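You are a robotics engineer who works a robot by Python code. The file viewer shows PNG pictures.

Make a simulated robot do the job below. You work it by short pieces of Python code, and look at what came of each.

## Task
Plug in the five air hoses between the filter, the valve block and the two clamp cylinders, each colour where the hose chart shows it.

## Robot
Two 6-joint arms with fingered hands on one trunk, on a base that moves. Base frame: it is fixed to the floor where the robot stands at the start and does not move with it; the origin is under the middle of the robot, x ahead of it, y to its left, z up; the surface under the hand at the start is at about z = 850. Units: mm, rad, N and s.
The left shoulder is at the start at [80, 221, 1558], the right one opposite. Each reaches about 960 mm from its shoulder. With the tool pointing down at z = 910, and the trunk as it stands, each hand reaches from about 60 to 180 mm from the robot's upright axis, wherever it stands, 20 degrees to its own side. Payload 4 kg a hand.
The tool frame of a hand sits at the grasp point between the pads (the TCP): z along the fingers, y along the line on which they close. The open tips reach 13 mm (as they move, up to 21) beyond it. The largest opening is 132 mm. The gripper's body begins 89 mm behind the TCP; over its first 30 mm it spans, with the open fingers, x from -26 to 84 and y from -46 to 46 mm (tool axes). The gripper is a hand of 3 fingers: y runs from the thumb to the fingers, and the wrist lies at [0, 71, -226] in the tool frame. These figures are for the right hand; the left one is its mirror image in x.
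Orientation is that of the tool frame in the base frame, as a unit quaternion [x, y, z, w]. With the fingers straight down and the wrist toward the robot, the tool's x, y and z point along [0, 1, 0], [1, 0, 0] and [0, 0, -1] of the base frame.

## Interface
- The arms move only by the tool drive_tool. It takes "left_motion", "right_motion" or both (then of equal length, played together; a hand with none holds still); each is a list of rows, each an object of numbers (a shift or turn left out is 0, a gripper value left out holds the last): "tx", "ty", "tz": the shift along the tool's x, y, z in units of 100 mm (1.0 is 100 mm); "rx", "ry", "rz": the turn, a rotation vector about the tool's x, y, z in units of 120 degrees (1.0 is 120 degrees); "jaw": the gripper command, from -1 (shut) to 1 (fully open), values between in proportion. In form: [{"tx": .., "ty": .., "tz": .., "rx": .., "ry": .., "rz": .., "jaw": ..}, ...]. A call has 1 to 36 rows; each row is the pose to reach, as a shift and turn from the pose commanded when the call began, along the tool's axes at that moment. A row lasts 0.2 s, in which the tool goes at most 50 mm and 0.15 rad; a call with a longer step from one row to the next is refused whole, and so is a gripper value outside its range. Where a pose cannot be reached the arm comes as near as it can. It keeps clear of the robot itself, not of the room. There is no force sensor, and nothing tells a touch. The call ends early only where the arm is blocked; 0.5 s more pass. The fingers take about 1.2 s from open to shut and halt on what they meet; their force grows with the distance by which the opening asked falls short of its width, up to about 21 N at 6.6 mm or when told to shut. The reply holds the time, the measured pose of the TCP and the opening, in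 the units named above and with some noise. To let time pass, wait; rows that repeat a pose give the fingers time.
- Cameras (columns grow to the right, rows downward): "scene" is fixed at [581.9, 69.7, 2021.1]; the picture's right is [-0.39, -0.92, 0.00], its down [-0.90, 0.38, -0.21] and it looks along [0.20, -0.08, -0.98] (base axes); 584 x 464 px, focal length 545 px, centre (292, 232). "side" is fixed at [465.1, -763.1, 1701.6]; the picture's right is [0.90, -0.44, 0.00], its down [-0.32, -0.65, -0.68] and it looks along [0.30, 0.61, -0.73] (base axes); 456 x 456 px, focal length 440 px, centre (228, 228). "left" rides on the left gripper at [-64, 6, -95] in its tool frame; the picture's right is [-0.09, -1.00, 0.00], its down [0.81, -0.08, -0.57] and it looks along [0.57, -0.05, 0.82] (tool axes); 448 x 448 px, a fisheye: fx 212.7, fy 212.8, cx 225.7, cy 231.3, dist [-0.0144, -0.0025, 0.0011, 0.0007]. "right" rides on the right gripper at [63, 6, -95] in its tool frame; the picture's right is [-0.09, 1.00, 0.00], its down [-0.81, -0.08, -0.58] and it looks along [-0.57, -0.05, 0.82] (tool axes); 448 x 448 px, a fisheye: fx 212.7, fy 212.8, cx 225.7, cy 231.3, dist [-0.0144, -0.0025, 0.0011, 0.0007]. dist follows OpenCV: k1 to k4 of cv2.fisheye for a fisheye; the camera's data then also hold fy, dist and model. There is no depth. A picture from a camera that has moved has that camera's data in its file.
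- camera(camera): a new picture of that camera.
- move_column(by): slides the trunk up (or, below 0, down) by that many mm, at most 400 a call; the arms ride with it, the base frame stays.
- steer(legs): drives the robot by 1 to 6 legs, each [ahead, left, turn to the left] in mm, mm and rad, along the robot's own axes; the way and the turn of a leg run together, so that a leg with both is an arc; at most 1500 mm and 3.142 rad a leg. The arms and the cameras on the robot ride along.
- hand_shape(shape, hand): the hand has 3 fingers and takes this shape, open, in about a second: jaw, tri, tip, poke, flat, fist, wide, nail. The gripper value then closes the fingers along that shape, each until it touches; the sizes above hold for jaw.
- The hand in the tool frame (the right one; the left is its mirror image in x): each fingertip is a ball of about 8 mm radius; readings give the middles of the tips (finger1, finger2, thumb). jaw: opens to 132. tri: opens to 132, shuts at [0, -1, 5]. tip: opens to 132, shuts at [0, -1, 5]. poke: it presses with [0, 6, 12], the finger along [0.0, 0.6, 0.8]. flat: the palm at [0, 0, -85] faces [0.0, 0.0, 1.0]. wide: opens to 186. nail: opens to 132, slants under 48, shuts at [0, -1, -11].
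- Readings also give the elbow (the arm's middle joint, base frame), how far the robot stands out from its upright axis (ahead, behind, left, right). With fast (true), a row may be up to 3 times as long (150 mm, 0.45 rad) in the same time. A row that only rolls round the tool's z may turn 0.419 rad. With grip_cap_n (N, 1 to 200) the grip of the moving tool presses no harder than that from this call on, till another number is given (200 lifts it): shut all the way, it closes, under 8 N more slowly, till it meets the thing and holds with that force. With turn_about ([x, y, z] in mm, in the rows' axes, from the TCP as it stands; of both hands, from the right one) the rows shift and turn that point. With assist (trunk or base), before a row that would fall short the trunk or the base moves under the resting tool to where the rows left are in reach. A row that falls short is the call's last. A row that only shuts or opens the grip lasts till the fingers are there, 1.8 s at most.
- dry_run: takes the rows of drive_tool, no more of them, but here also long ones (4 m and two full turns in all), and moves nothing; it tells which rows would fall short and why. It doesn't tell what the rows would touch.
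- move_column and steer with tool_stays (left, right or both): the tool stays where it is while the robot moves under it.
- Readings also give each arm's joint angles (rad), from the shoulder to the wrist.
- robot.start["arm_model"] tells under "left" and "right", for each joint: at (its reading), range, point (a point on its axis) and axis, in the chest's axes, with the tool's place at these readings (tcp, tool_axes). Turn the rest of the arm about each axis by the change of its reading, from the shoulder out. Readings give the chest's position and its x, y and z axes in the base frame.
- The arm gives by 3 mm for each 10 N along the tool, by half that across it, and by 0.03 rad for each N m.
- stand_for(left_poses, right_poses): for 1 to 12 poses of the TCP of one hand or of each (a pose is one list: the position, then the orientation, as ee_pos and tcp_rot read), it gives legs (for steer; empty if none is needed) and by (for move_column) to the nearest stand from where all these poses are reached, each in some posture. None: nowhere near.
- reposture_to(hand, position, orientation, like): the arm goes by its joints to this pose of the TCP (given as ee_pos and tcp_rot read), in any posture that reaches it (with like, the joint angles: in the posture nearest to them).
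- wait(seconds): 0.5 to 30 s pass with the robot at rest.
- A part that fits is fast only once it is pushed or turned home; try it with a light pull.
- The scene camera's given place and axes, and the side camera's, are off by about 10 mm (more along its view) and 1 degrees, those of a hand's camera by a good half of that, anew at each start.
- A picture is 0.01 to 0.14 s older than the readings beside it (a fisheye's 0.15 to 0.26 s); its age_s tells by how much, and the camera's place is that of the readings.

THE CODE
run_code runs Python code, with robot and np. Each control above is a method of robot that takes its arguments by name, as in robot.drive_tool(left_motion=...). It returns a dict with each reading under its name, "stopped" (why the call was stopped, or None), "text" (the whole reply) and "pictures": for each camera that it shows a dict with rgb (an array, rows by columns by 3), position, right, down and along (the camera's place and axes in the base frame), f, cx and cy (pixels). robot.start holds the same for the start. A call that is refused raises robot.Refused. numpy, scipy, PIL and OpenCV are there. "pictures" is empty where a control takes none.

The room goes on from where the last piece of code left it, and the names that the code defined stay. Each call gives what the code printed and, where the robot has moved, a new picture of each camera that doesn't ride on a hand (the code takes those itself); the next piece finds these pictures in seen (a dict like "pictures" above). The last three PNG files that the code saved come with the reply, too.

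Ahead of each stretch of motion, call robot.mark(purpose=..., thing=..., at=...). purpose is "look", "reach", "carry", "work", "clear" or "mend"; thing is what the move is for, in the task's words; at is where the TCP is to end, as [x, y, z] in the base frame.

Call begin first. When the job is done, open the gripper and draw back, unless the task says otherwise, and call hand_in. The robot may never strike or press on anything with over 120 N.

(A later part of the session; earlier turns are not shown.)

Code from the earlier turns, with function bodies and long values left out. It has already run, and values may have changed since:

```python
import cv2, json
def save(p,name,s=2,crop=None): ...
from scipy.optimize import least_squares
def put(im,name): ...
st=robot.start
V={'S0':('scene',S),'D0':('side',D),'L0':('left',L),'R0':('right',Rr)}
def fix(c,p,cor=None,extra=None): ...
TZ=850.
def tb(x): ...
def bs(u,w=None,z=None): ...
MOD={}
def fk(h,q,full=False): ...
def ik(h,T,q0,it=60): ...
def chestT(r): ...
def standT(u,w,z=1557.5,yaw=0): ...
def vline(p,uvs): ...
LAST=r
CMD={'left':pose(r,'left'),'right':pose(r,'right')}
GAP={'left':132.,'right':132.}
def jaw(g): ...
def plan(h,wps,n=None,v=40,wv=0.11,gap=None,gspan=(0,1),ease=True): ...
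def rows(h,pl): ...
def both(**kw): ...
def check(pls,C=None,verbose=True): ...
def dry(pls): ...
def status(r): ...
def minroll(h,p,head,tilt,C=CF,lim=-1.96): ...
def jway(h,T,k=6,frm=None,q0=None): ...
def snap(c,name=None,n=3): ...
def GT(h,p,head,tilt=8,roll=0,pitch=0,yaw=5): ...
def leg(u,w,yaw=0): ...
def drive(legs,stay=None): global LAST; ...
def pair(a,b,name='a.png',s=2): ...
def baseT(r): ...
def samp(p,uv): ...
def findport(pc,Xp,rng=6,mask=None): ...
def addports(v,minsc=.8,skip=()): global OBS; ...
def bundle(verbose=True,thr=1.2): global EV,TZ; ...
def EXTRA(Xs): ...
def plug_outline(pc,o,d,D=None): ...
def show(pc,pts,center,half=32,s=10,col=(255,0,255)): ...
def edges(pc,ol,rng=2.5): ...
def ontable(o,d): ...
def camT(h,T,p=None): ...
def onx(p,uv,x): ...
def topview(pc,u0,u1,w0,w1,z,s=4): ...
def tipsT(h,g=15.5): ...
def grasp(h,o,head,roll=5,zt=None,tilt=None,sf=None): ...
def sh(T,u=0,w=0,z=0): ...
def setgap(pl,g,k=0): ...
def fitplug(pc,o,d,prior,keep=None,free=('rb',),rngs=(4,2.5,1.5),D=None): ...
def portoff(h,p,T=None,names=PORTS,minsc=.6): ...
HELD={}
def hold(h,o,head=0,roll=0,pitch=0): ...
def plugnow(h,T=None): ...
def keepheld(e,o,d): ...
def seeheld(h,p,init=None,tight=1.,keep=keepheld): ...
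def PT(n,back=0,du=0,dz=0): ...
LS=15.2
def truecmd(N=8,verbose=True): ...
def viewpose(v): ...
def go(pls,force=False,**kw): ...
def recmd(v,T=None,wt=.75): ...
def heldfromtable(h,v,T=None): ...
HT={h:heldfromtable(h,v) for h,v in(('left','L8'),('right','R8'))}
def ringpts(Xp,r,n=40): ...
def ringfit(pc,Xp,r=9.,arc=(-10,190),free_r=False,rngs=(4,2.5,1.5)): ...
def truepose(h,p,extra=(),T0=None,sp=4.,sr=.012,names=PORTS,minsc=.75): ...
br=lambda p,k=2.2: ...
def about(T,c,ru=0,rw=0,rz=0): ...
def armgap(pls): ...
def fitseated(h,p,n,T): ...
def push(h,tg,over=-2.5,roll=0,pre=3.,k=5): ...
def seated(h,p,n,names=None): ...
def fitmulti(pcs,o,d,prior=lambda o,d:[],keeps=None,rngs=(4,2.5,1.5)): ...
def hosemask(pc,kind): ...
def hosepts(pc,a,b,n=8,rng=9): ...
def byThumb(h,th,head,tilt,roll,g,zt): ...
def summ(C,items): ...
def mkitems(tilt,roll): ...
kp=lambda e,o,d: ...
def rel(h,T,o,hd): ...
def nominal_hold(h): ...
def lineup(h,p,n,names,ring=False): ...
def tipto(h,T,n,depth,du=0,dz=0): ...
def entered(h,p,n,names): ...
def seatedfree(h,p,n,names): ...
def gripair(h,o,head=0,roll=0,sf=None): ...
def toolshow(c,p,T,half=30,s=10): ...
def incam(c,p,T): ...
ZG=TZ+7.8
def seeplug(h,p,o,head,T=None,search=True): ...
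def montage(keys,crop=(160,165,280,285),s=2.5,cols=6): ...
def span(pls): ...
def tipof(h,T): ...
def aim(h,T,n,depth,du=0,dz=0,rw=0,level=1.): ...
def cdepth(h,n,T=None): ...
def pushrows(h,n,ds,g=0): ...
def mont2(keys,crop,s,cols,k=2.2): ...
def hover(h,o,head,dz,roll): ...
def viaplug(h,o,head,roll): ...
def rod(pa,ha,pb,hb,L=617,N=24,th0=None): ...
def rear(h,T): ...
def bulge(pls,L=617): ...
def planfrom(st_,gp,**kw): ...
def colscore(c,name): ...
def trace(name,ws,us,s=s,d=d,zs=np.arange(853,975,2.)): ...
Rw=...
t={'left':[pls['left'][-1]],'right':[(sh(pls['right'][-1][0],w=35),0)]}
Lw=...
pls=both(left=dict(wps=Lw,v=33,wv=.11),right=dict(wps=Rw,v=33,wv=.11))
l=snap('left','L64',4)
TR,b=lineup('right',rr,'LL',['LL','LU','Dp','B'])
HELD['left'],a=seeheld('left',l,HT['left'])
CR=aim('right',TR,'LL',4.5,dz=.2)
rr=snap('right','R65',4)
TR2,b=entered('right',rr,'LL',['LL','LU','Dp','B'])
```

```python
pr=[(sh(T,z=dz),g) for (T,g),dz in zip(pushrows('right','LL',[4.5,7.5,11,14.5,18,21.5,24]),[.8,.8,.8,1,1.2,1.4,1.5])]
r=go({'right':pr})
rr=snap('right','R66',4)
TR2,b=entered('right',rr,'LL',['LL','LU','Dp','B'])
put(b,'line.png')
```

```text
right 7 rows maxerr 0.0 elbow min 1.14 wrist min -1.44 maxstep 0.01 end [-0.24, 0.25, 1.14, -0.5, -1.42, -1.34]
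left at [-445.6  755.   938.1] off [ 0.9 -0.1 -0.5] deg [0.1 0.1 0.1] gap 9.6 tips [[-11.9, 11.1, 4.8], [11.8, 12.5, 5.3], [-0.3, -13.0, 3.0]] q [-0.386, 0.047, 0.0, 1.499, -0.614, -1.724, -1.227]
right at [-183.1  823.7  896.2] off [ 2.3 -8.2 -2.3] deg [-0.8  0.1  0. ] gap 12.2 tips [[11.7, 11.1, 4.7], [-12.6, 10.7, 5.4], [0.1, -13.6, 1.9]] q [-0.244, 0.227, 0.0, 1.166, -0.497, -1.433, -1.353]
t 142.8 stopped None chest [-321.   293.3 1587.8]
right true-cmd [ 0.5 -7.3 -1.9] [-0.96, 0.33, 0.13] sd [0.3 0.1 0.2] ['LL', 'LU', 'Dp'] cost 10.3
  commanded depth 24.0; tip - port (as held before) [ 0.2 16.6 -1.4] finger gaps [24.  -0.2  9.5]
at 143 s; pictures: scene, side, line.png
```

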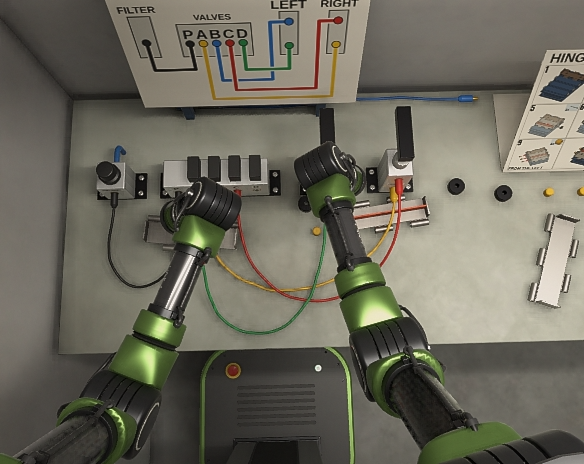

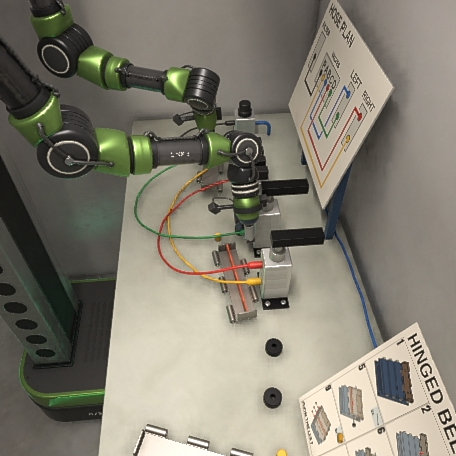

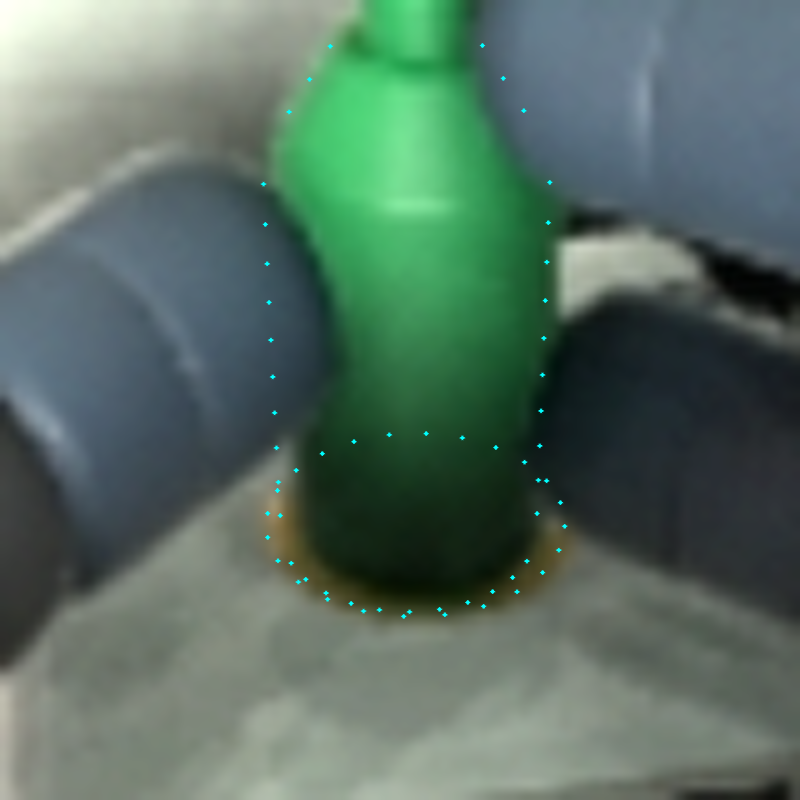

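```python
pr=[(sh(T,z=dz),g) for (T,g),dz in zip(pushrows('right','LL',[19.5,15,12]),[-.4,-.9,-.9])]
r=go({'right':pr})
rr=snap('right','R67',4)
TR2,b=entered('right',rr,'LL',['LL','LU','Dp','B'])
put(b,'line.png')
s=fix('scene',snap('scene','S7',8));d=fix('side',snap('side','D8',8))
put(topview(s,-700,450,780,1130,856,1.6),'top.png')
save(d,'side.png',4,(230,90,456,456))
```

```text
right 3 rows maxerr 0.0 elbow min 1.14 wrist min -1.42 maxstep 0.02 end [-0.25, 0.22, 1.17, -0.5, -1.42, -1.34]
left at [-445.7  757.6  939.2] off [0.8 2.6 0.6] deg [0.1 0.1 0.1] gap 9.6 tips [[-11.9, 11.1, 4.8], [11.8, 12.5, 5.3], [-0.3, -13.0, 3.0]] q [-0.386, 0.044, 0.0, 1.506, -0.614, -1.726, -1.227]
right at [-184.5  822.3  896.3] off [ 0.9  2.4 -1.3] deg [ 0.2  0.  -0.2] gap 12.2 tips [[11.7, 11.1, 4.7], [-12.6, 10.7, 5.4], [0.1, -13.6, 1.9]] q [-0.25, 0.201, 0.0, 1.208, -0.501, -1.435, -1.342]
t 144.0 stopped None chest [-320.2  296.5 1586.6]
right true-cmd [ 0.5  3.2 -0.1] [0.07, 0.24, -0.16] sd [0.3 0.1 0.2] ['LL', 'LU', 'Dp'] cost 5.0
  commanded depth 12.0; tip - port (as held before) [ 0.3 15.2  0.1] finger gaps [25.4  1.2 11. ]
at 144 s; pictures: scene, side, line.png, top.png, side.png
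```

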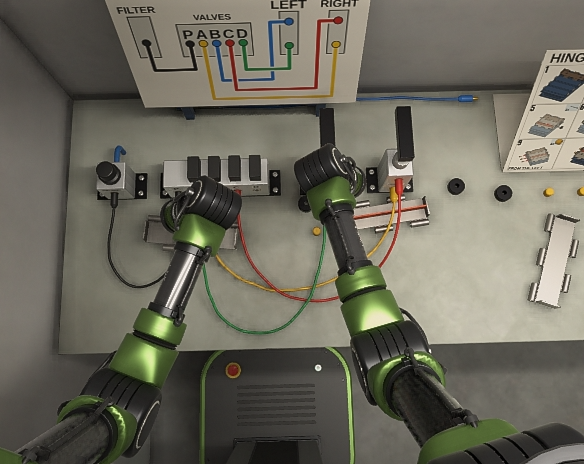

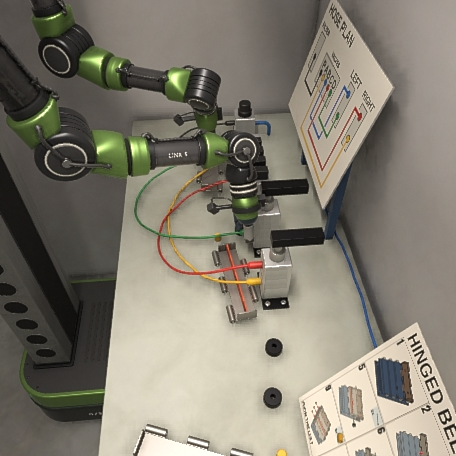

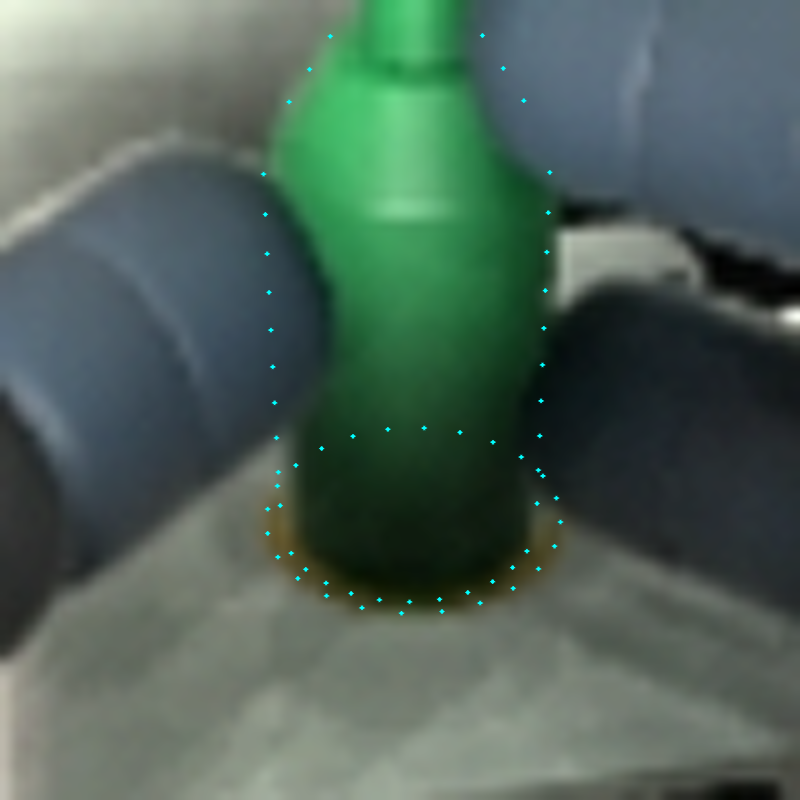

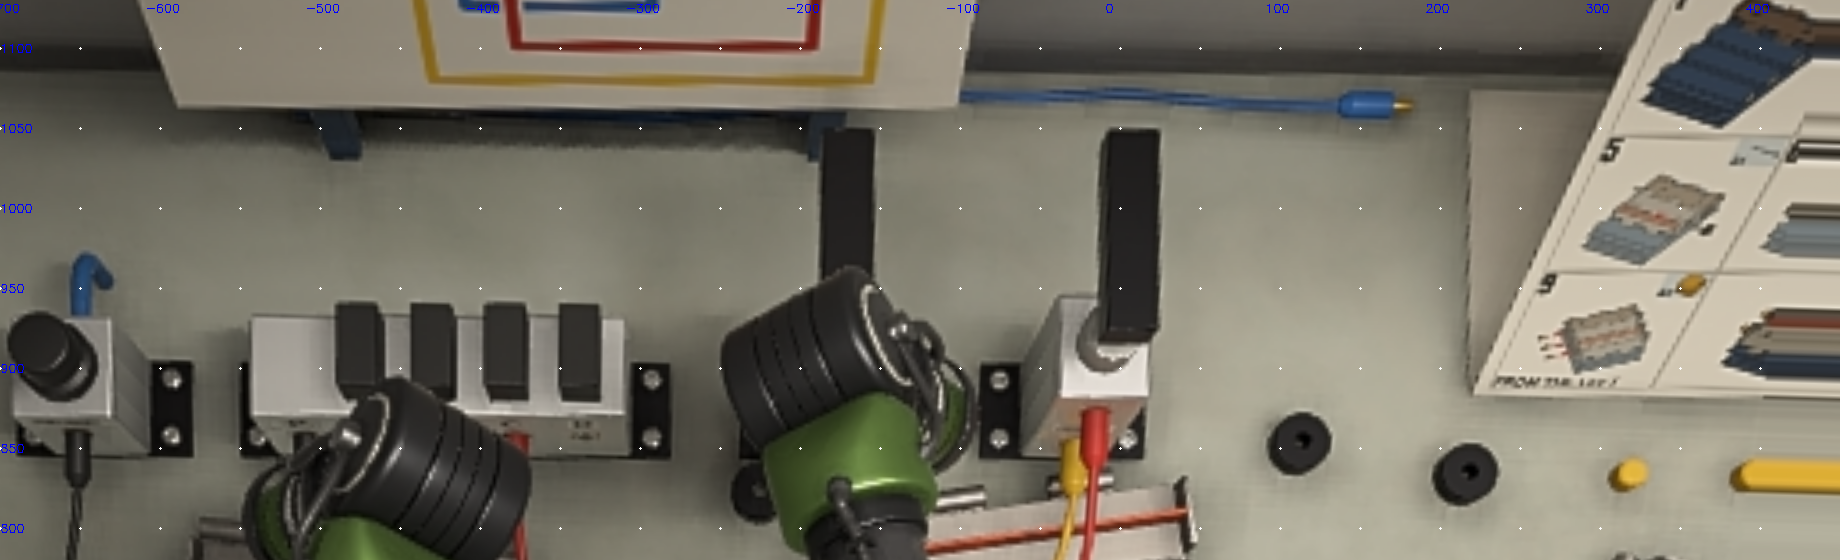

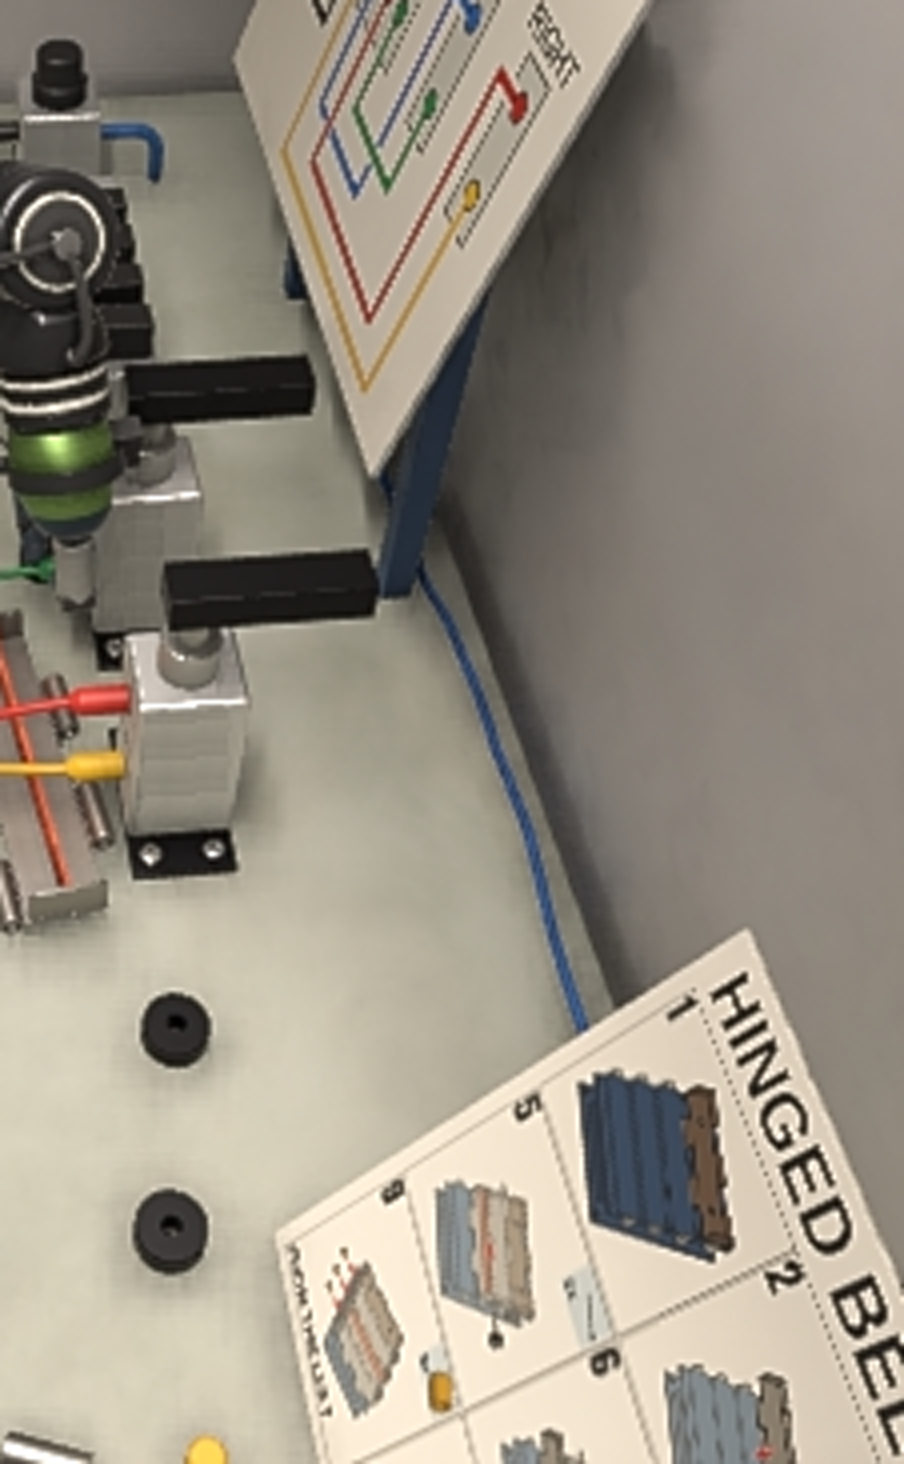

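```python
ks=[k for k in V if V[k][0] in CMD]
for k in ks:
    p=V[k][1]
    c=tb(p['position'])
    if c[1]<560: print(k,c.round(),tb(p['along']).round(2))
def big(keys,cols,k=1.6,s=1.4):
    ims=[]
    for q in keys:
        im=cv2.resize(V[q][1]['rgb'],None,fx=s,fy=s,interpolation=cv2.INTER_CUBIC).astype(float)
        im=(255*np.clip(im*k/255,0,1)**.75).astype(np.uint8).copy();cv2.putText(im,q,(4,18),0,.6,(255,255,0),2);ims.append(im)
    while len(ims)%cols: ims.append(np.zeros_like(ims[0]))
    return np.vstack([np.hstack(ims[i:i+cols]) for i in range(0,len(ims),cols)])
put(big(['L0','L1','L2','R0','R1','R2'],3,1.3),'old.png')
save(V['S0'][1],'s0.png',2)
print(tb(st['chest position']),st['robot x, y, heading'],st['stands out'])
```

```text
L2 [-286.  360. 1010.] [-0.7 -0.1 -0.7]
R2 [ -26.  463. 1010.] [ 0.6  0.5 -0.7]
Tleft [ 17. -62. -94.] [-0.2  0.6  0.8]
Tright [-30.  57. -94.] [ 0.3 -0.5  0.8]
L61 [-389.  518.  975.] [-0.6  0.2 -0.8]
R61 [108. 532. 972.] [ 0.6  0.1 -0.8]
L62 [-390.  524.  956.] [-0.6  0.1 -0.8]
R62 [110. 533. 957.] [ 0.6  0.  -0.8]
L63 [-388.  525.  957.] [-0.6  0.1 -0.8]
R63 [111. 533. 954.] [ 0.6  0.  -0.8]
[  -1.7    6.  1557.5] [3.2, 1.7, -0.002] [807.0, 290.0, 292.0, 295.0]
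at 144 s; pictures: old.png, s0.png
```

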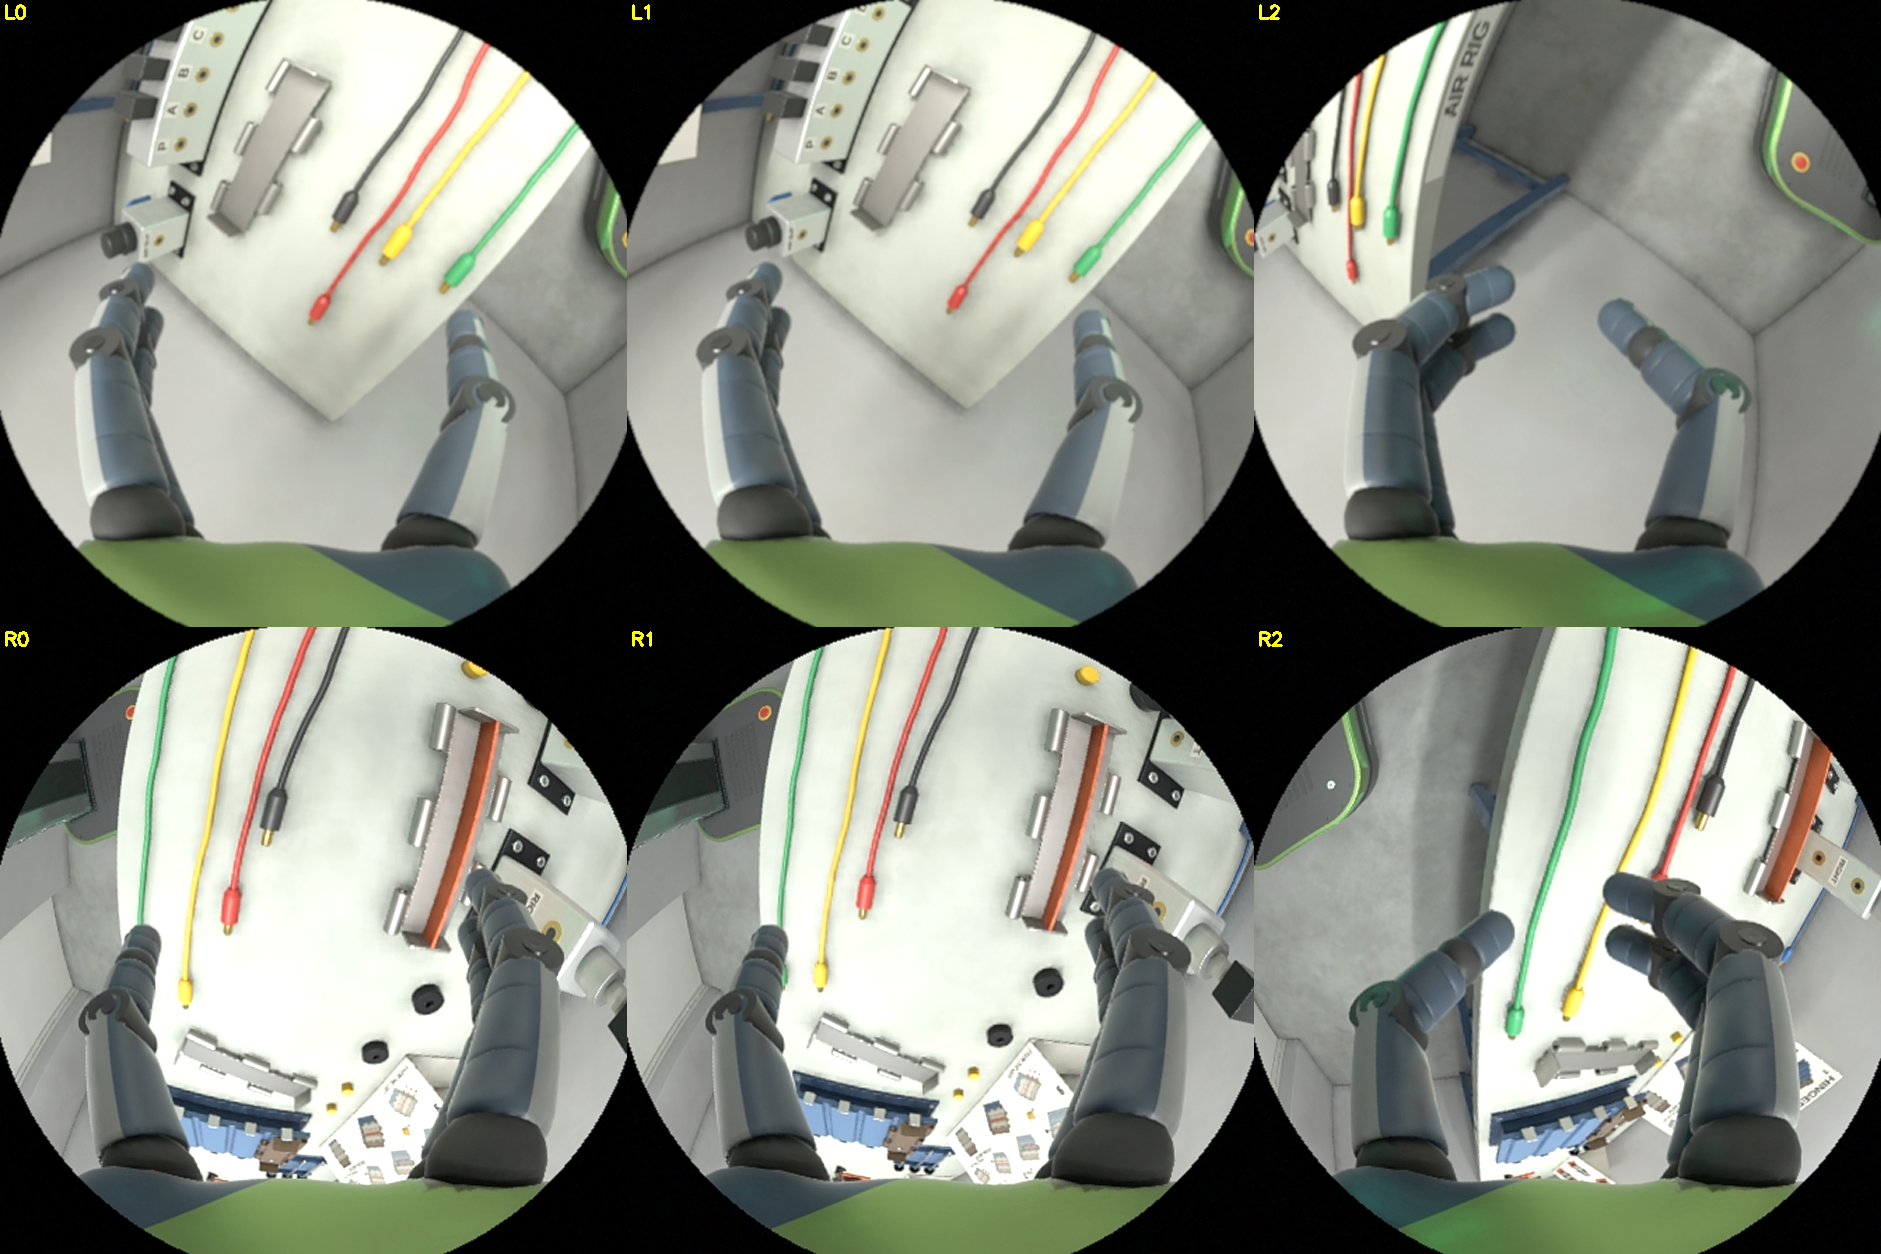

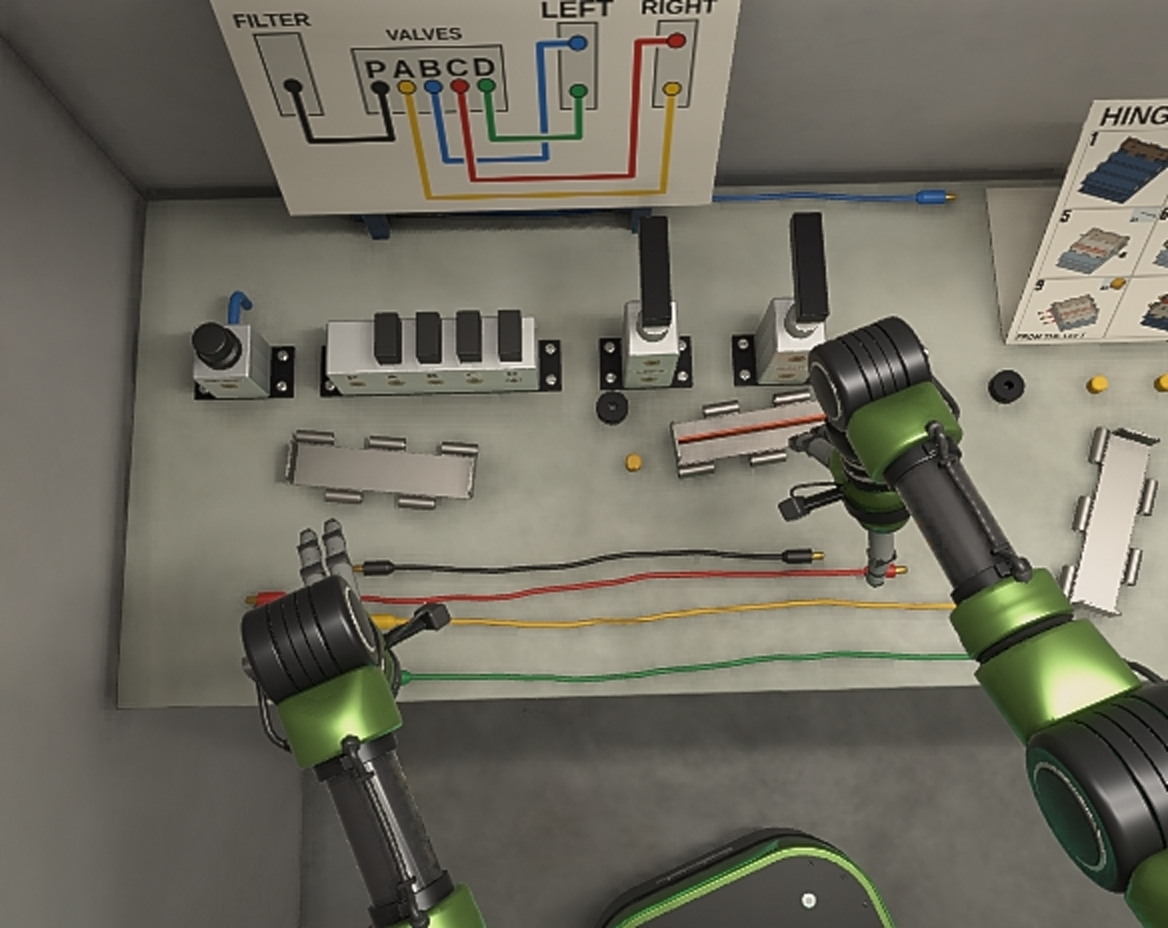

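```python
p=V['R2'][1];pc=fix('right',p)
im=br(pc,2.5);save(im,'r2.png',5,(110,60,230,340))
put(np.clip(topview(pc,-400,900,0,800,0,1.0).astype(float)*2.2,0,255).astype(np.uint8),'floor.png')
s=fix('scene',V['S7'][1])
put(np.clip(topview(s,-700,100,0,600,240,1.5).astype(float)*1.8,0,255).astype(np.uint8),'base.png')
print(robot.start['arm_model']['left'])
```

```text
{'at': [0.00017, 0.63914, 0.0, 0.99065, 0.00017, -1.82509, 0.00105], 'range': [[-1.8675, 1.8675], [-1.15192, 2.16421], [0.0, 0.0], [0.03491, 2.56563], [-2.86234, 2.86234], [-2.00713, 2.00713], [-3.00197, 3.00197]], 'point': [[73.7, 220.9, 104.0], [74.1, 220.9, 0.4], [141.6, 220.9, -89.6], [329.3, 220.9, -277.0], [440.9, 220.9, -308.0], [673.0, 221.0, -293.4], [659.7, 220.9, -362.1]], 'axis': [[-0.0038, 0.0001, 1.0], [0.0001, -1.0, 0.0001], [0.0, 0.0, 0.0], [0.0001, -1.0, 0.0001], [-0.998, -0.0001, -0.0627], [0.0001, -1.0, 0.0002], [0.1904, 0.0003, 0.9817]], 'slides': [False, False, False, False, False, False, False], 'tcp': [720.6, 221.0, -525.0], 'tool_axes': [[-0.0011, 1.0, 0.0], [0.8744, 0.001, 0.4852], [0.4852, 0.0005, -0.8744]]}
at 144 s; pictures: r2.png, floor.png, base.png
```

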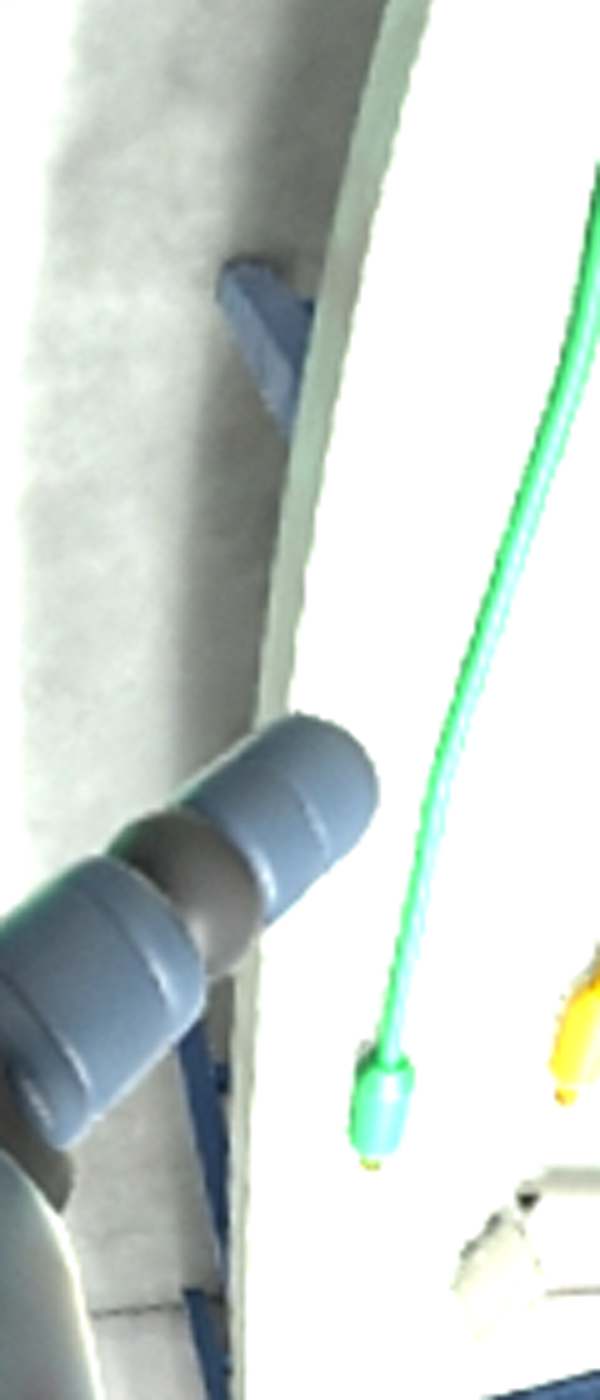

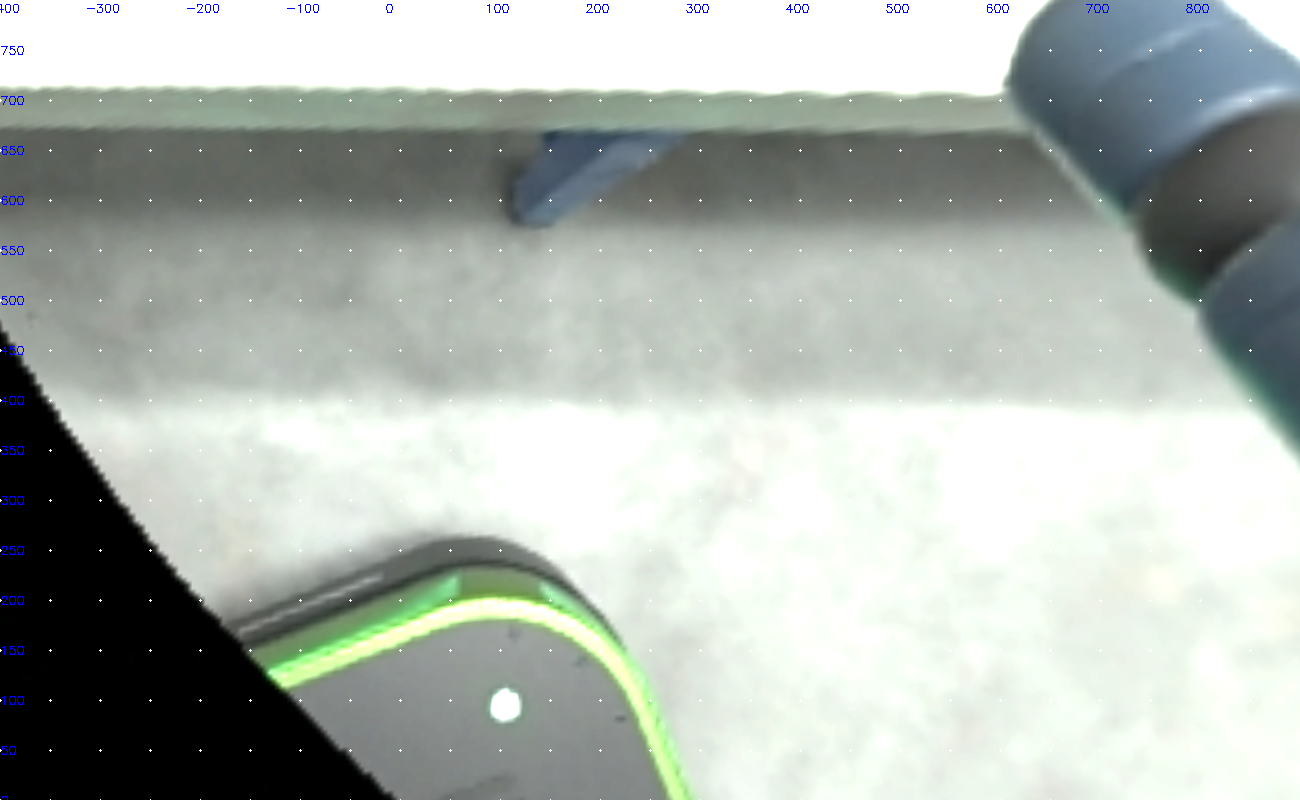

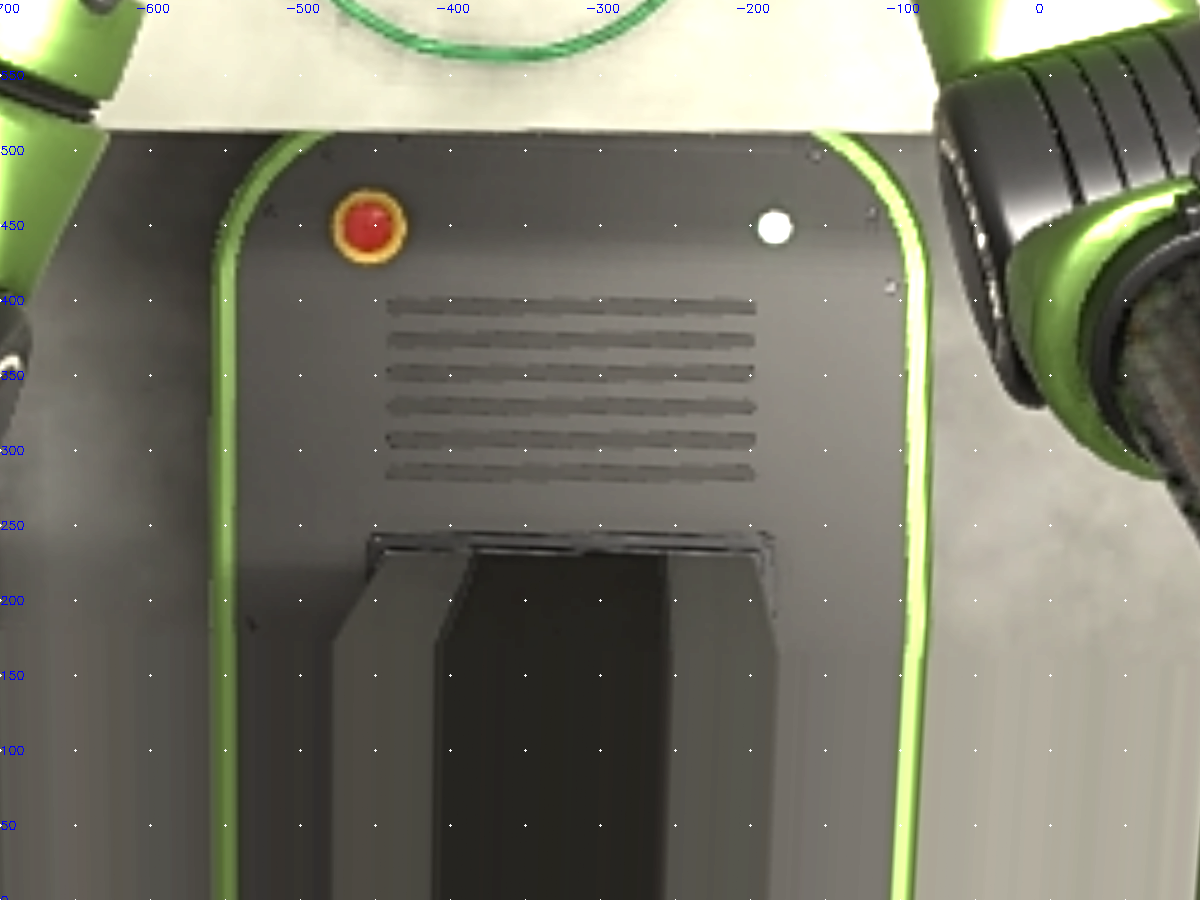

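```python
def boxd(p,lo,hi): return np.linalg.norm(np.maximum(np.maximum(np.array(lo)-p,p-np.array(hi)),0))
OBST={'clampR':((-51,857,1024),(-22,963,1049)),'cylR':((-62,843,850),(-11,905,977)),'clampL':((-201,857,1024),(-171,963,1049)),'cylL':((-212,843,850),(-160,905,977)),
 'wall':((-800,1101,0),(2000,1300,2500)),'lwall':((-900,-800,0),(-766,1200,2500)),'table':((-750,510,820),(1500,1083,851)),'valve':((-540,844,850),(-300,910,965)),'filter':((-665,845,850),(-605,905,1000)),
 'card1':((221,883,850),(620,950,945)),'card2':((221,950,850),(620,1010,1028)),'card3':((221,1010,850),(620,1075,1116)),
 'chart1':((-544,986,1016),(-126,1030,1130)),'chart2':((-544,1030,1016),(-126,1101,1330))}
def spheres(h,q,C,T):
    _,ps,_=fk(h,q,True);ps=ps@C[:3,:3].T+C[:3,3];sg=-1 if h=='left' else 1;tp=lambda v:T[:3,:3]@np.array(v,float)+T[:3,3]
    return [('upper',ps[1]+(ps[2]-ps[1])*s,60) for s in(.5,1)]+[('fore',ps[3]+(ps[4]-ps[3])*s,48) for s in np.linspace(0,1,6)]+[('wrist',ps[4],68),('neck',tp([0,35,-180]),45),('palm',tp([0,0,-120]),47),('cam',tp([66*sg,6,-100]),20)]
def clear(h,q,C,T):
    best=(1e9,)
    for n,c,r_ in spheres(h,q,C,T):
        c=tb(c)
        for k,(lo,hi) in OBST.items():
            d_=boxd(c,lo,hi)-r_
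            if d_<best[0]: best=(round(float(d_)),n,k)
    return best
def legclear(u,w,yaw):
    n=np.array([-np.sin(yaw),np.cos(yaw)]);t=np.array([n[1],-n[0]]);o=[]
    for p in[(110,573),(150,573),(110,620),(110,700),(110,800)]:
        v=np.array(p)-[u,w];o.append(np.hypot(max(abs(v@t)-130,0),max(v@n-130,0))-120)
    return round(min(o))
oB=np.array([166,1010,TZ+7.8])
TG=[grasp('left',oB,-90,1,zt=ZG,sf=10),grasp('left',oB+[-4,0,0],-106,3,zt=ZG,sf=10),sh(grasp('left',oB,-90,1,zt=ZG,sf=10),z=40)]
res=[]
for yaw in(0,-10,-20,-30,-40):
  for u in(-220,-180,-140,-100,-60,-20):
    for w in(250,290,330,370,410,450):
      lc=legclear(u,w,np.radians(yaw))
      if lc<55 or lc>130: continue
      for z in(1500,1440,1380,1320):
        C=standT(u,w,z,np.radians(yaw));ok=True;inf=[]
        for T in TG:
            q,e=ik('left',np.linalg.inv(C)@T,[-.4,.5,.8,-.3,-1.3,-2.3])
            if e>.5 or q[2]<.55: ok=False;break
            inf.append((q,clear('left',q,C,T)))
        if ok: print(yaw,u,w,z,'leg',lc,inf[0][0].round(2).tolist(),'q5',inf[1][0][5].round(2),inf[0][1],'move',round(np.hypot(u+320,w-295)));break
```

```text
-10 -220 450 1320 leg 60 [-0.79, 0.94, 0.63, -0.53, -1.11, -2.13] q5 -2.49 (-2, 'fore', 'clampR') move 184
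-10 -60 290 1320 leg 58 [-0.45, 0.93, 0.65, -0.34, -0.97, -2.5] q5 -2.88 (34, 'fore', 'clampR') move 260
-20 -220 410 1320 leg 64 [-0.59, 0.86, 0.79, -0.5, -1.16, -2.2] q5 -2.54 (-12, 'fore', 'clampR') move 152
-20 -180 370 1380 leg 56 [-0.5, 0.87, 0.59, -0.51, -0.95, -2.18] q5 -2.58 (24, 'fore', 'clampR') move 159
-20 -140 330 1380 leg 65 [-0.41, 0.86, 0.61, -0.46, -0.92, -2.28] q5 -2.69 (30, 'fore', 'clampR') move 183
-20 -100 290 1320 leg 88 [-0.33, 0.84, 0.82, -0.36, -1.06, -2.47] q5 -2.84 (23, 'fore', 'clampR') move 220
-20 -60 250 1320 leg 112 [-0.24, 0.88, 0.74, -0.31, -1.0, -2.55] q5 -2.93 (35, 'palm', 'card3') move 264
-20 -60 290 1380 leg 74 [-0.28, 0.75, 0.81, -0.35, -0.96, -2.49] q5 -2.89 (35, 'palm', 'card3') move 260
-20 -20 250 1380 leg 98 [-0.19, 0.81, 0.71, -0.3, -0.88, -2.57] q5 -2.99 (35, 'palm', 'card3') move 303
-20 -20 290 1440 leg 60 [-0.22, 0.69, 0.74, -0.35, -0.81, -2.49] q5 -2.94 (35, 'palm', 'card3') move 300
-30 -220 330 1320 leg 128 [-0.33, 0.91, 0.68, -0.47, -1.08, -2.26] q5 -2.62 (4, 'fore', 'clampR') move 106
-30 -220 370 1380 leg 98 [-0.37, 0.81, 0.7, -0.52, -1.02, -2.17] q5 -2.54 (12, 'fore', 'clampR') move 125
-30 -220 410 1440 leg 71 [-0.42, 0.75, 0.63, -0.58, -0.94, -2.03] q5 -2.43 (29, 'fore', 'clampR') move 152
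-30 -180 330 1380 leg 105 [-0.28, 0.79, 0.74, -0.47, -1.0, -2.27] q5 -2.65 (18, 'fore', 'clampR') move 144
-30 -180 370 1440 leg 72 [-0.33, 0.71, 0.7, -0.53, -0.92, -2.15] q5 -2.56 (29, 'fore', 'clampR') move 159
-30 -140 290 1380 leg 120 [-0.19, 0.8, 0.73, -0.42, -0.95, -2.36] q5 -2.76 (28, 'fore', 'clampR') move 180
-30 -140 330 1440 leg 85 [-0.24, 0.71, 0.71, -0.48, -0.88, -2.26] q5 -2.68 (35, 'palm', 'card3') move 183
-30 -100 290 1440 leg 100 [-0.14, 0.73, 0.67, -0.43, -0.82, -2.36] q5 -2.8 (35, 'palm', 'card3') move 220
-30 -100 330 1440 leg 65 [-0.19, 0.58, 0.93, -0.42, -0.94, -2.37] q5 -2.77 (30, 'fore', 'clampR') move 223
-30 -60 250 1380 leg 115 [-0.05, 0.72, 0.87, -0.31, -0.96, -2.55] q5 -2.95 (35, 'palm', 'card3') move 264
-30 -60 290 1440 leg 80 [-0.09, 0.61, 0.88, -0.36, -0.89, -2.47] q5 -2.89 (35, 'palm', 'card3') move 260
-30 -20 290 1500 leg 60 [-0.03, 0.59, 0.74, -0.38, -0.71, -2.46] q5 -2.96 (35, 'palm', 'card3') move 300
-40 -220 370 1440 leg 118 [-0.19, 0.66, 0.79, -0.53, -0.97, -2.14] q5 -2.53 (22, 'fore', 'clampR') move 125
-40 -220 410 1500 leg 88 [-0.25, 0.64, 0.65, -0.63, -0.86, -1.97] q5 -2.39 (35, 'palm', 'card3') move 152
-40 -220 450 1500 leg 62 [-0.31, 0.53, 0.84, -0.61, -0.96, -1.97] q5 -2.36 (28, 'fore', 'clampR') move 184
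-40 -180 330 1440 leg 123 [-0.1, 0.65, 0.82, -0.48, -0.94, -2.24] q5 -2.65 (27, 'fore', 'clampR') move 144
-40 -180 370 1500 leg 92 [-0.15, 0.6, 0.71, -0.57, -0.83, -2.09] q5 -2.53 (35, 'palm', 'card3') move 159
-40 -180 410 1500 leg 61 [-0.21, 0.49, 0.91, -0.56, -0.93, -2.09] q5 -2.5 (29, 'fore', 'clampR') move 181
-40 -140 290 1440 leg 127 [-0.0, 0.66, 0.8, -0.43, -0.89, -2.35] q5 -2.77 (35, 'palm', 'card3') move 180
-40 -140 330 1500 leg 97 [-0.05, 0.6, 0.72, -0.51, -0.79, -2.21] q5 -2.67 (35, 'palm', 'card3') move 183
-40 -140 370 1500 leg 66 [-0.1, 0.47, 0.93, -0.5, -0.88, -2.21] q5 -2.64 (34, 'fore', 'clampR') move 195
-40 -100 290 1500 leg 102 [0.05, 0.63, 0.67, -0.46, -0.72, -2.32] q5 -2.81 (35, 'palm', 'card3') move 220
-40 -100 330 1500 leg 71 [0.0, 0.48, 0.92, -0.44, -0.83, -2.33] q5 -2.78 (35, 'palm', 'card3') move 223
-40 -60 250 1440 leg 107 [0.15, 0.59, 0.91, -0.31, -0.88, -2.55] q5 -2.98 (35, 'palm', 'card3') move 264
-40 -60 290 1500 leg 76 [0.11, 0.52, 0.86, -0.38, -0.77, -2.44] q5 -2.92 (35, 'palm', 'card3') move 260
at 144 s; pictures: none, as the robot has not moved
```

```python
R0=sh(CMD['right'],w=2.5)
PARK=gripair('right',np.array([215,500,1000.]),-62,22)
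Rw=[sh(R0,w=-7,z=4),sh(R0,w=-20,z=24),viaplug('right',(-160,790,965),-6,12),viaplug('right',(-30,700,1000),-26,16),PARK]
sv=dict(CMD);sg=dict(GAP);CMD['right']=R0;GAP['right']=23
pr=plan('right',Rw,v=42,wv=.125,gap=27,gspan=(.3,.5))
CMD.update(sv);GAP.update(sg)
Lw=[hold('left',(-400,786,933),1,2),hold('left',(-346,796,926),0,0),hold('left',(-333.5,804,909),0,0),hold('left',PT('Dp',LS+11),0,0)]
k0=4
pl=[(CMD['left'],0)]*k0+plan('left',Lw,n=len(pr)-k0)
pls={'left':pl,'right':pr};p1={'right':[(R0,0),(R0,23)]}
t={'left':[(CMD['left'],0)]*2+pl,'right':p1['right']+pr};check(t);dry(t);print(armgap(t))
for k in range(len(pr)): print(k,plugnow('left',pl[k][0]),tb(pr[k][0][:3,3]))
# can the left hand stand high above the table's right front from this stand?
C=chestT(LAST)
def posik(h,p,qw,C,q0=(-.5,.8,1.2)):
    f=lambda x:(C@fk(h,np.r_[x,qw]))[:3,3]-bs(p)
    s=least_squares(f,q0,bounds=(MOD[h]['lo'][:3],MOD[h]['hi'][:3]));q=np.r_[s.x,qw];return q,C@fk(h,q),np.linalg.norm(s.fun)
for p in[(125,650,1590),(60,650,1450),(-100,640,1250)]:
    q,T,e=posik('left',p,[-.6,-.85,-1.8],C);print(p,q.round(2).tolist(),round(e,1),plugnow('left',T)[1:],'tool z',tb(T[:3,2]).round(2))
    print(robot.dry_run(left_motion=rows('left',[(T_,0) for T_ in jway('left',T,6)]))['text'][:400])
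```

```text
left 17 rows maxerr 0.0 elbow min 0.98 wrist min -1.76 maxstep 0.09 end [-0.6, 0.36, 0.98, -0.63, -1.65, -1.02]
right 17 rows maxerr 0.0 elbow min 1.18 wrist min -1.77 maxstep 0.20 end [1.26, -0.21, 1.97, -0.29, -1.59, -1.84]
every row is in reach
left fingertips at the last pose, as now bent (base frame): [[846.0, 12.0, 902.0], [867.0, 0.0, 902.0], [868.0, 27.0, 905.0]]
right fingertips at the last pose, as now bent (base frame): [[391.0, -349.0, 1003.0], [396.0, -373.0, 1005.0], [370.0, -366.0, 998.0]]
[62, 62, 56, 58, 76, 110, 143, 168, 192, 217, 242, 266, 249, 237, 233, 237, 240]
0 (array([-448.2,  777.7,  931.9]), 5.4, 0.0) [-185.9  809.1  909.9]
1 (array([-448.2,  777.7,  931.9]), 5.4, 0.0) [-177.6  788.8  944.3]
2 (array([-448.2,  777.7,  931.9]), 5.4, 0.0) [-158.6  765.3  971.7]
3 (array([-448.2,  777.7,  931.9]), 5.4, 0.0) [-129.4  740.4  986.6]
4 (array([-441.3,  778.8,  932.3]), 4.5, -0.0) [-96.1 718.4 996.9]
5 (array([-425.9,  781.5,  932.8]), 2.8, -0.0) [ -61.7  696.5 1003.1]
6 (array([-410.7,  784.1,  933. ]), 1.5, -0.0) [ -28.3  672.4 1004.6]
7 (array([-395.7,  786.7,  933. ]), 0.9, 0.0) [   4.3  647.2 1004.6]
8 (array([-380.8,  788.9,  932.2]), 0.5, 0.0) [  36.8  621.8 1004.6]
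9 (array([-366.1,  791.1,  930.5]), 0.2, 0.0) [  69.   596.  1004.6]
10 (array([-351.6,  794.1,  927.7]), 0.0, 0.0) [ 101.   569.9 1004.5]
11 (array([-340. ,  798.9,  920.4]), 0.0, -0.0) [ 132.7  543.6 1004.5]
12 (array([-333.1,  804.5,  908.3]), 0.0, -0.0) [ 164.1  516.8 1004.5]
13 (array([-331.9,  813.9,  902.6]), 0.0, -0.0) [ 187.4  496.6 1004.5]
14 (array([-332.2,  818.1,  901. ]), 0.0, -0.0) [ 196.7  488.4 1004.5]
(125, 650, 1590) [-1.21, 0.69, 1.87, -0.6, -0.85, -1.8] 0.0 (-143.5, -61.9) tool z [ 1.   0.2 -0.2]
left hand would fall short: row 2, 3, 4, 5, 6 (row 2: the arm would meet the other arm; short by 76.0 mm and 0.175 rad; another posture of the arm reaches the last pose; with assist the robot looks for a place from which the rows are in reach)
left fingertips at the last pose, as now bent (base frame): [[555.0, -358.0, 1573.0], [541.0, -360.0, 1592.0], [568.0, -362.0, 1596.0]]
(60, 650, 1450) [-1.17, 0.38, 2.04, -0.6, -0.85, -1.8] 0.0 (-127.7, -58.6) tool z [ 0.9  0.2 -0.3]
left hand would fall short: row 2, 3, 4, 5, 6 (row 2: the arm would meet the other arm; short by 32.0 mm and 0.087 rad; another posture of the arm reaches the last pose; with assist the robot looks for a place from which the rows are in reach)
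left fingertips at the last pose, as now bent (base frame): [[579.0, -295.0, 1433.0], [565.0, -300.0, 1451.0], [593.0, -302.0, 1455.0]]
(-100, 640, 1250) [-1.07, -0.12, 2.23, -0.6, -0.85, -1.8] 0.0 (-103.5, -47.2) tool z [ 0.8  0.3 -0.6]
left hand would fall short: row 4, 5, 6 (row 4: the arm would meet the other arm; short by 79.0 mm and 0.279 rad; another posture of the arm reaches the last pose; with assist the robot looks for a place from which the rows are in reach)
left fingertips at the last pose, as now bent (base frame): [[628.0, -138.0, 1234.0], [615.0, -150.0, 1250.0], [643.0, -150.0, 1253.0]]
at 144 s; pictures: scene, side
```

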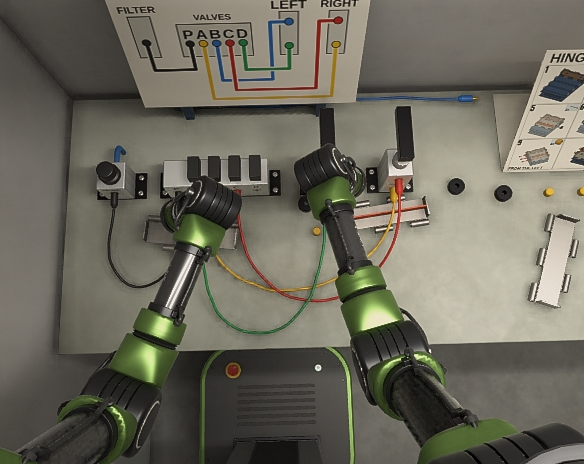

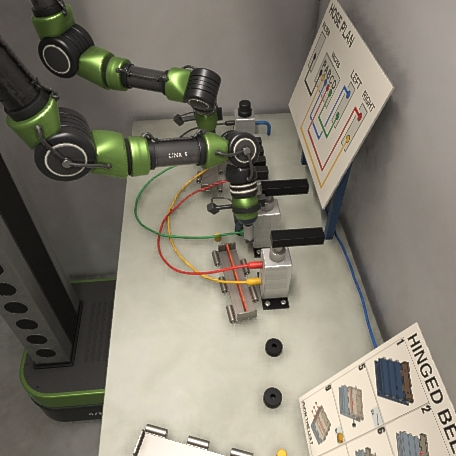

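```python
robot.mark(purpose='clear',thing='green hose plug in LEFT lower port',at=R0[:3,3].round().tolist())
r=go(p1,quiet=True)
rr=snap('right','R68',3)
robot.mark(purpose='carry',thing='green hose plug to port D',at=pl[-1][0][:3,3].round().tolist())
r=go(pls)
l=snap('left','L69',4)
TL,a=lineup('left',l,'Dp',['B','Dp','LU'])
put(np.hstack([a,mont2(['R68'],(180,185,268,273),9,1,1.8)]),'line.png')
save(l,'l.png',2)
```

```text
right 2 rows maxerr 0.0 elbow min 1.18 wrist min -1.43 maxstep 0.00 end [-0.25, 0.22, 1.18, -0.5, -1.43, -1.34]
left 15 rows maxerr 0.0 elbow min 0.98 wrist min -1.76 maxstep 0.09 end [-0.6, 0.36, 0.98, -0.63, -1.65, -1.03]
right 15 rows maxerr 0.0 elbow min 1.28 wrist min -1.77 maxstep 0.20 end [1.25, -0.21, 1.97, -0.29, -1.59, -1.84]
left at [-330.8  794.6  908.1] off [ 1.4 -0.8  0.4] deg [0.  0.  0.1] gap 9.6 tips [[-11.9, 11.1, 4.8], [11.8, 12.5, 5.3], [-0.3, -13.0, 3.0]] q [-0.604, 0.347, 0.0, 0.998, -0.632, -1.665, -1.023]
right at [ 196.2  489.5 1004.5] off [-0.6  1.1  0. ] deg [-0.1  0.1  0.1] gap 25.9 tips [[11.9, 20.9, 5.2], [-11.9, 21.1, 4.3], [0.2, -22.2, 4.0]] q [1.264, -0.211, 0.0, 1.974, -0.286, -1.593, -1.855]
t 149.0 stopped None chest [-318.6  295.  1585.8]
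left held [22.2 -2.7  8.1] [0.99, -0.128, 0.064] vs [22.4 -2.5  7.6] [0.994, -0.097, 0.049] (26, 0.11, 7.74)
left true-cmd [1.2 0.5 0. ] [0.02, 0.1, -0.08] sd [0.3 0.2 0.3] ['Dp', 'LU'] cost 2.0
  tip - port [  1.1 -10.5  -0.6] head 0.3 pitch 1.0
at 149 s; pictures: scene, side, line.png, l.png
```

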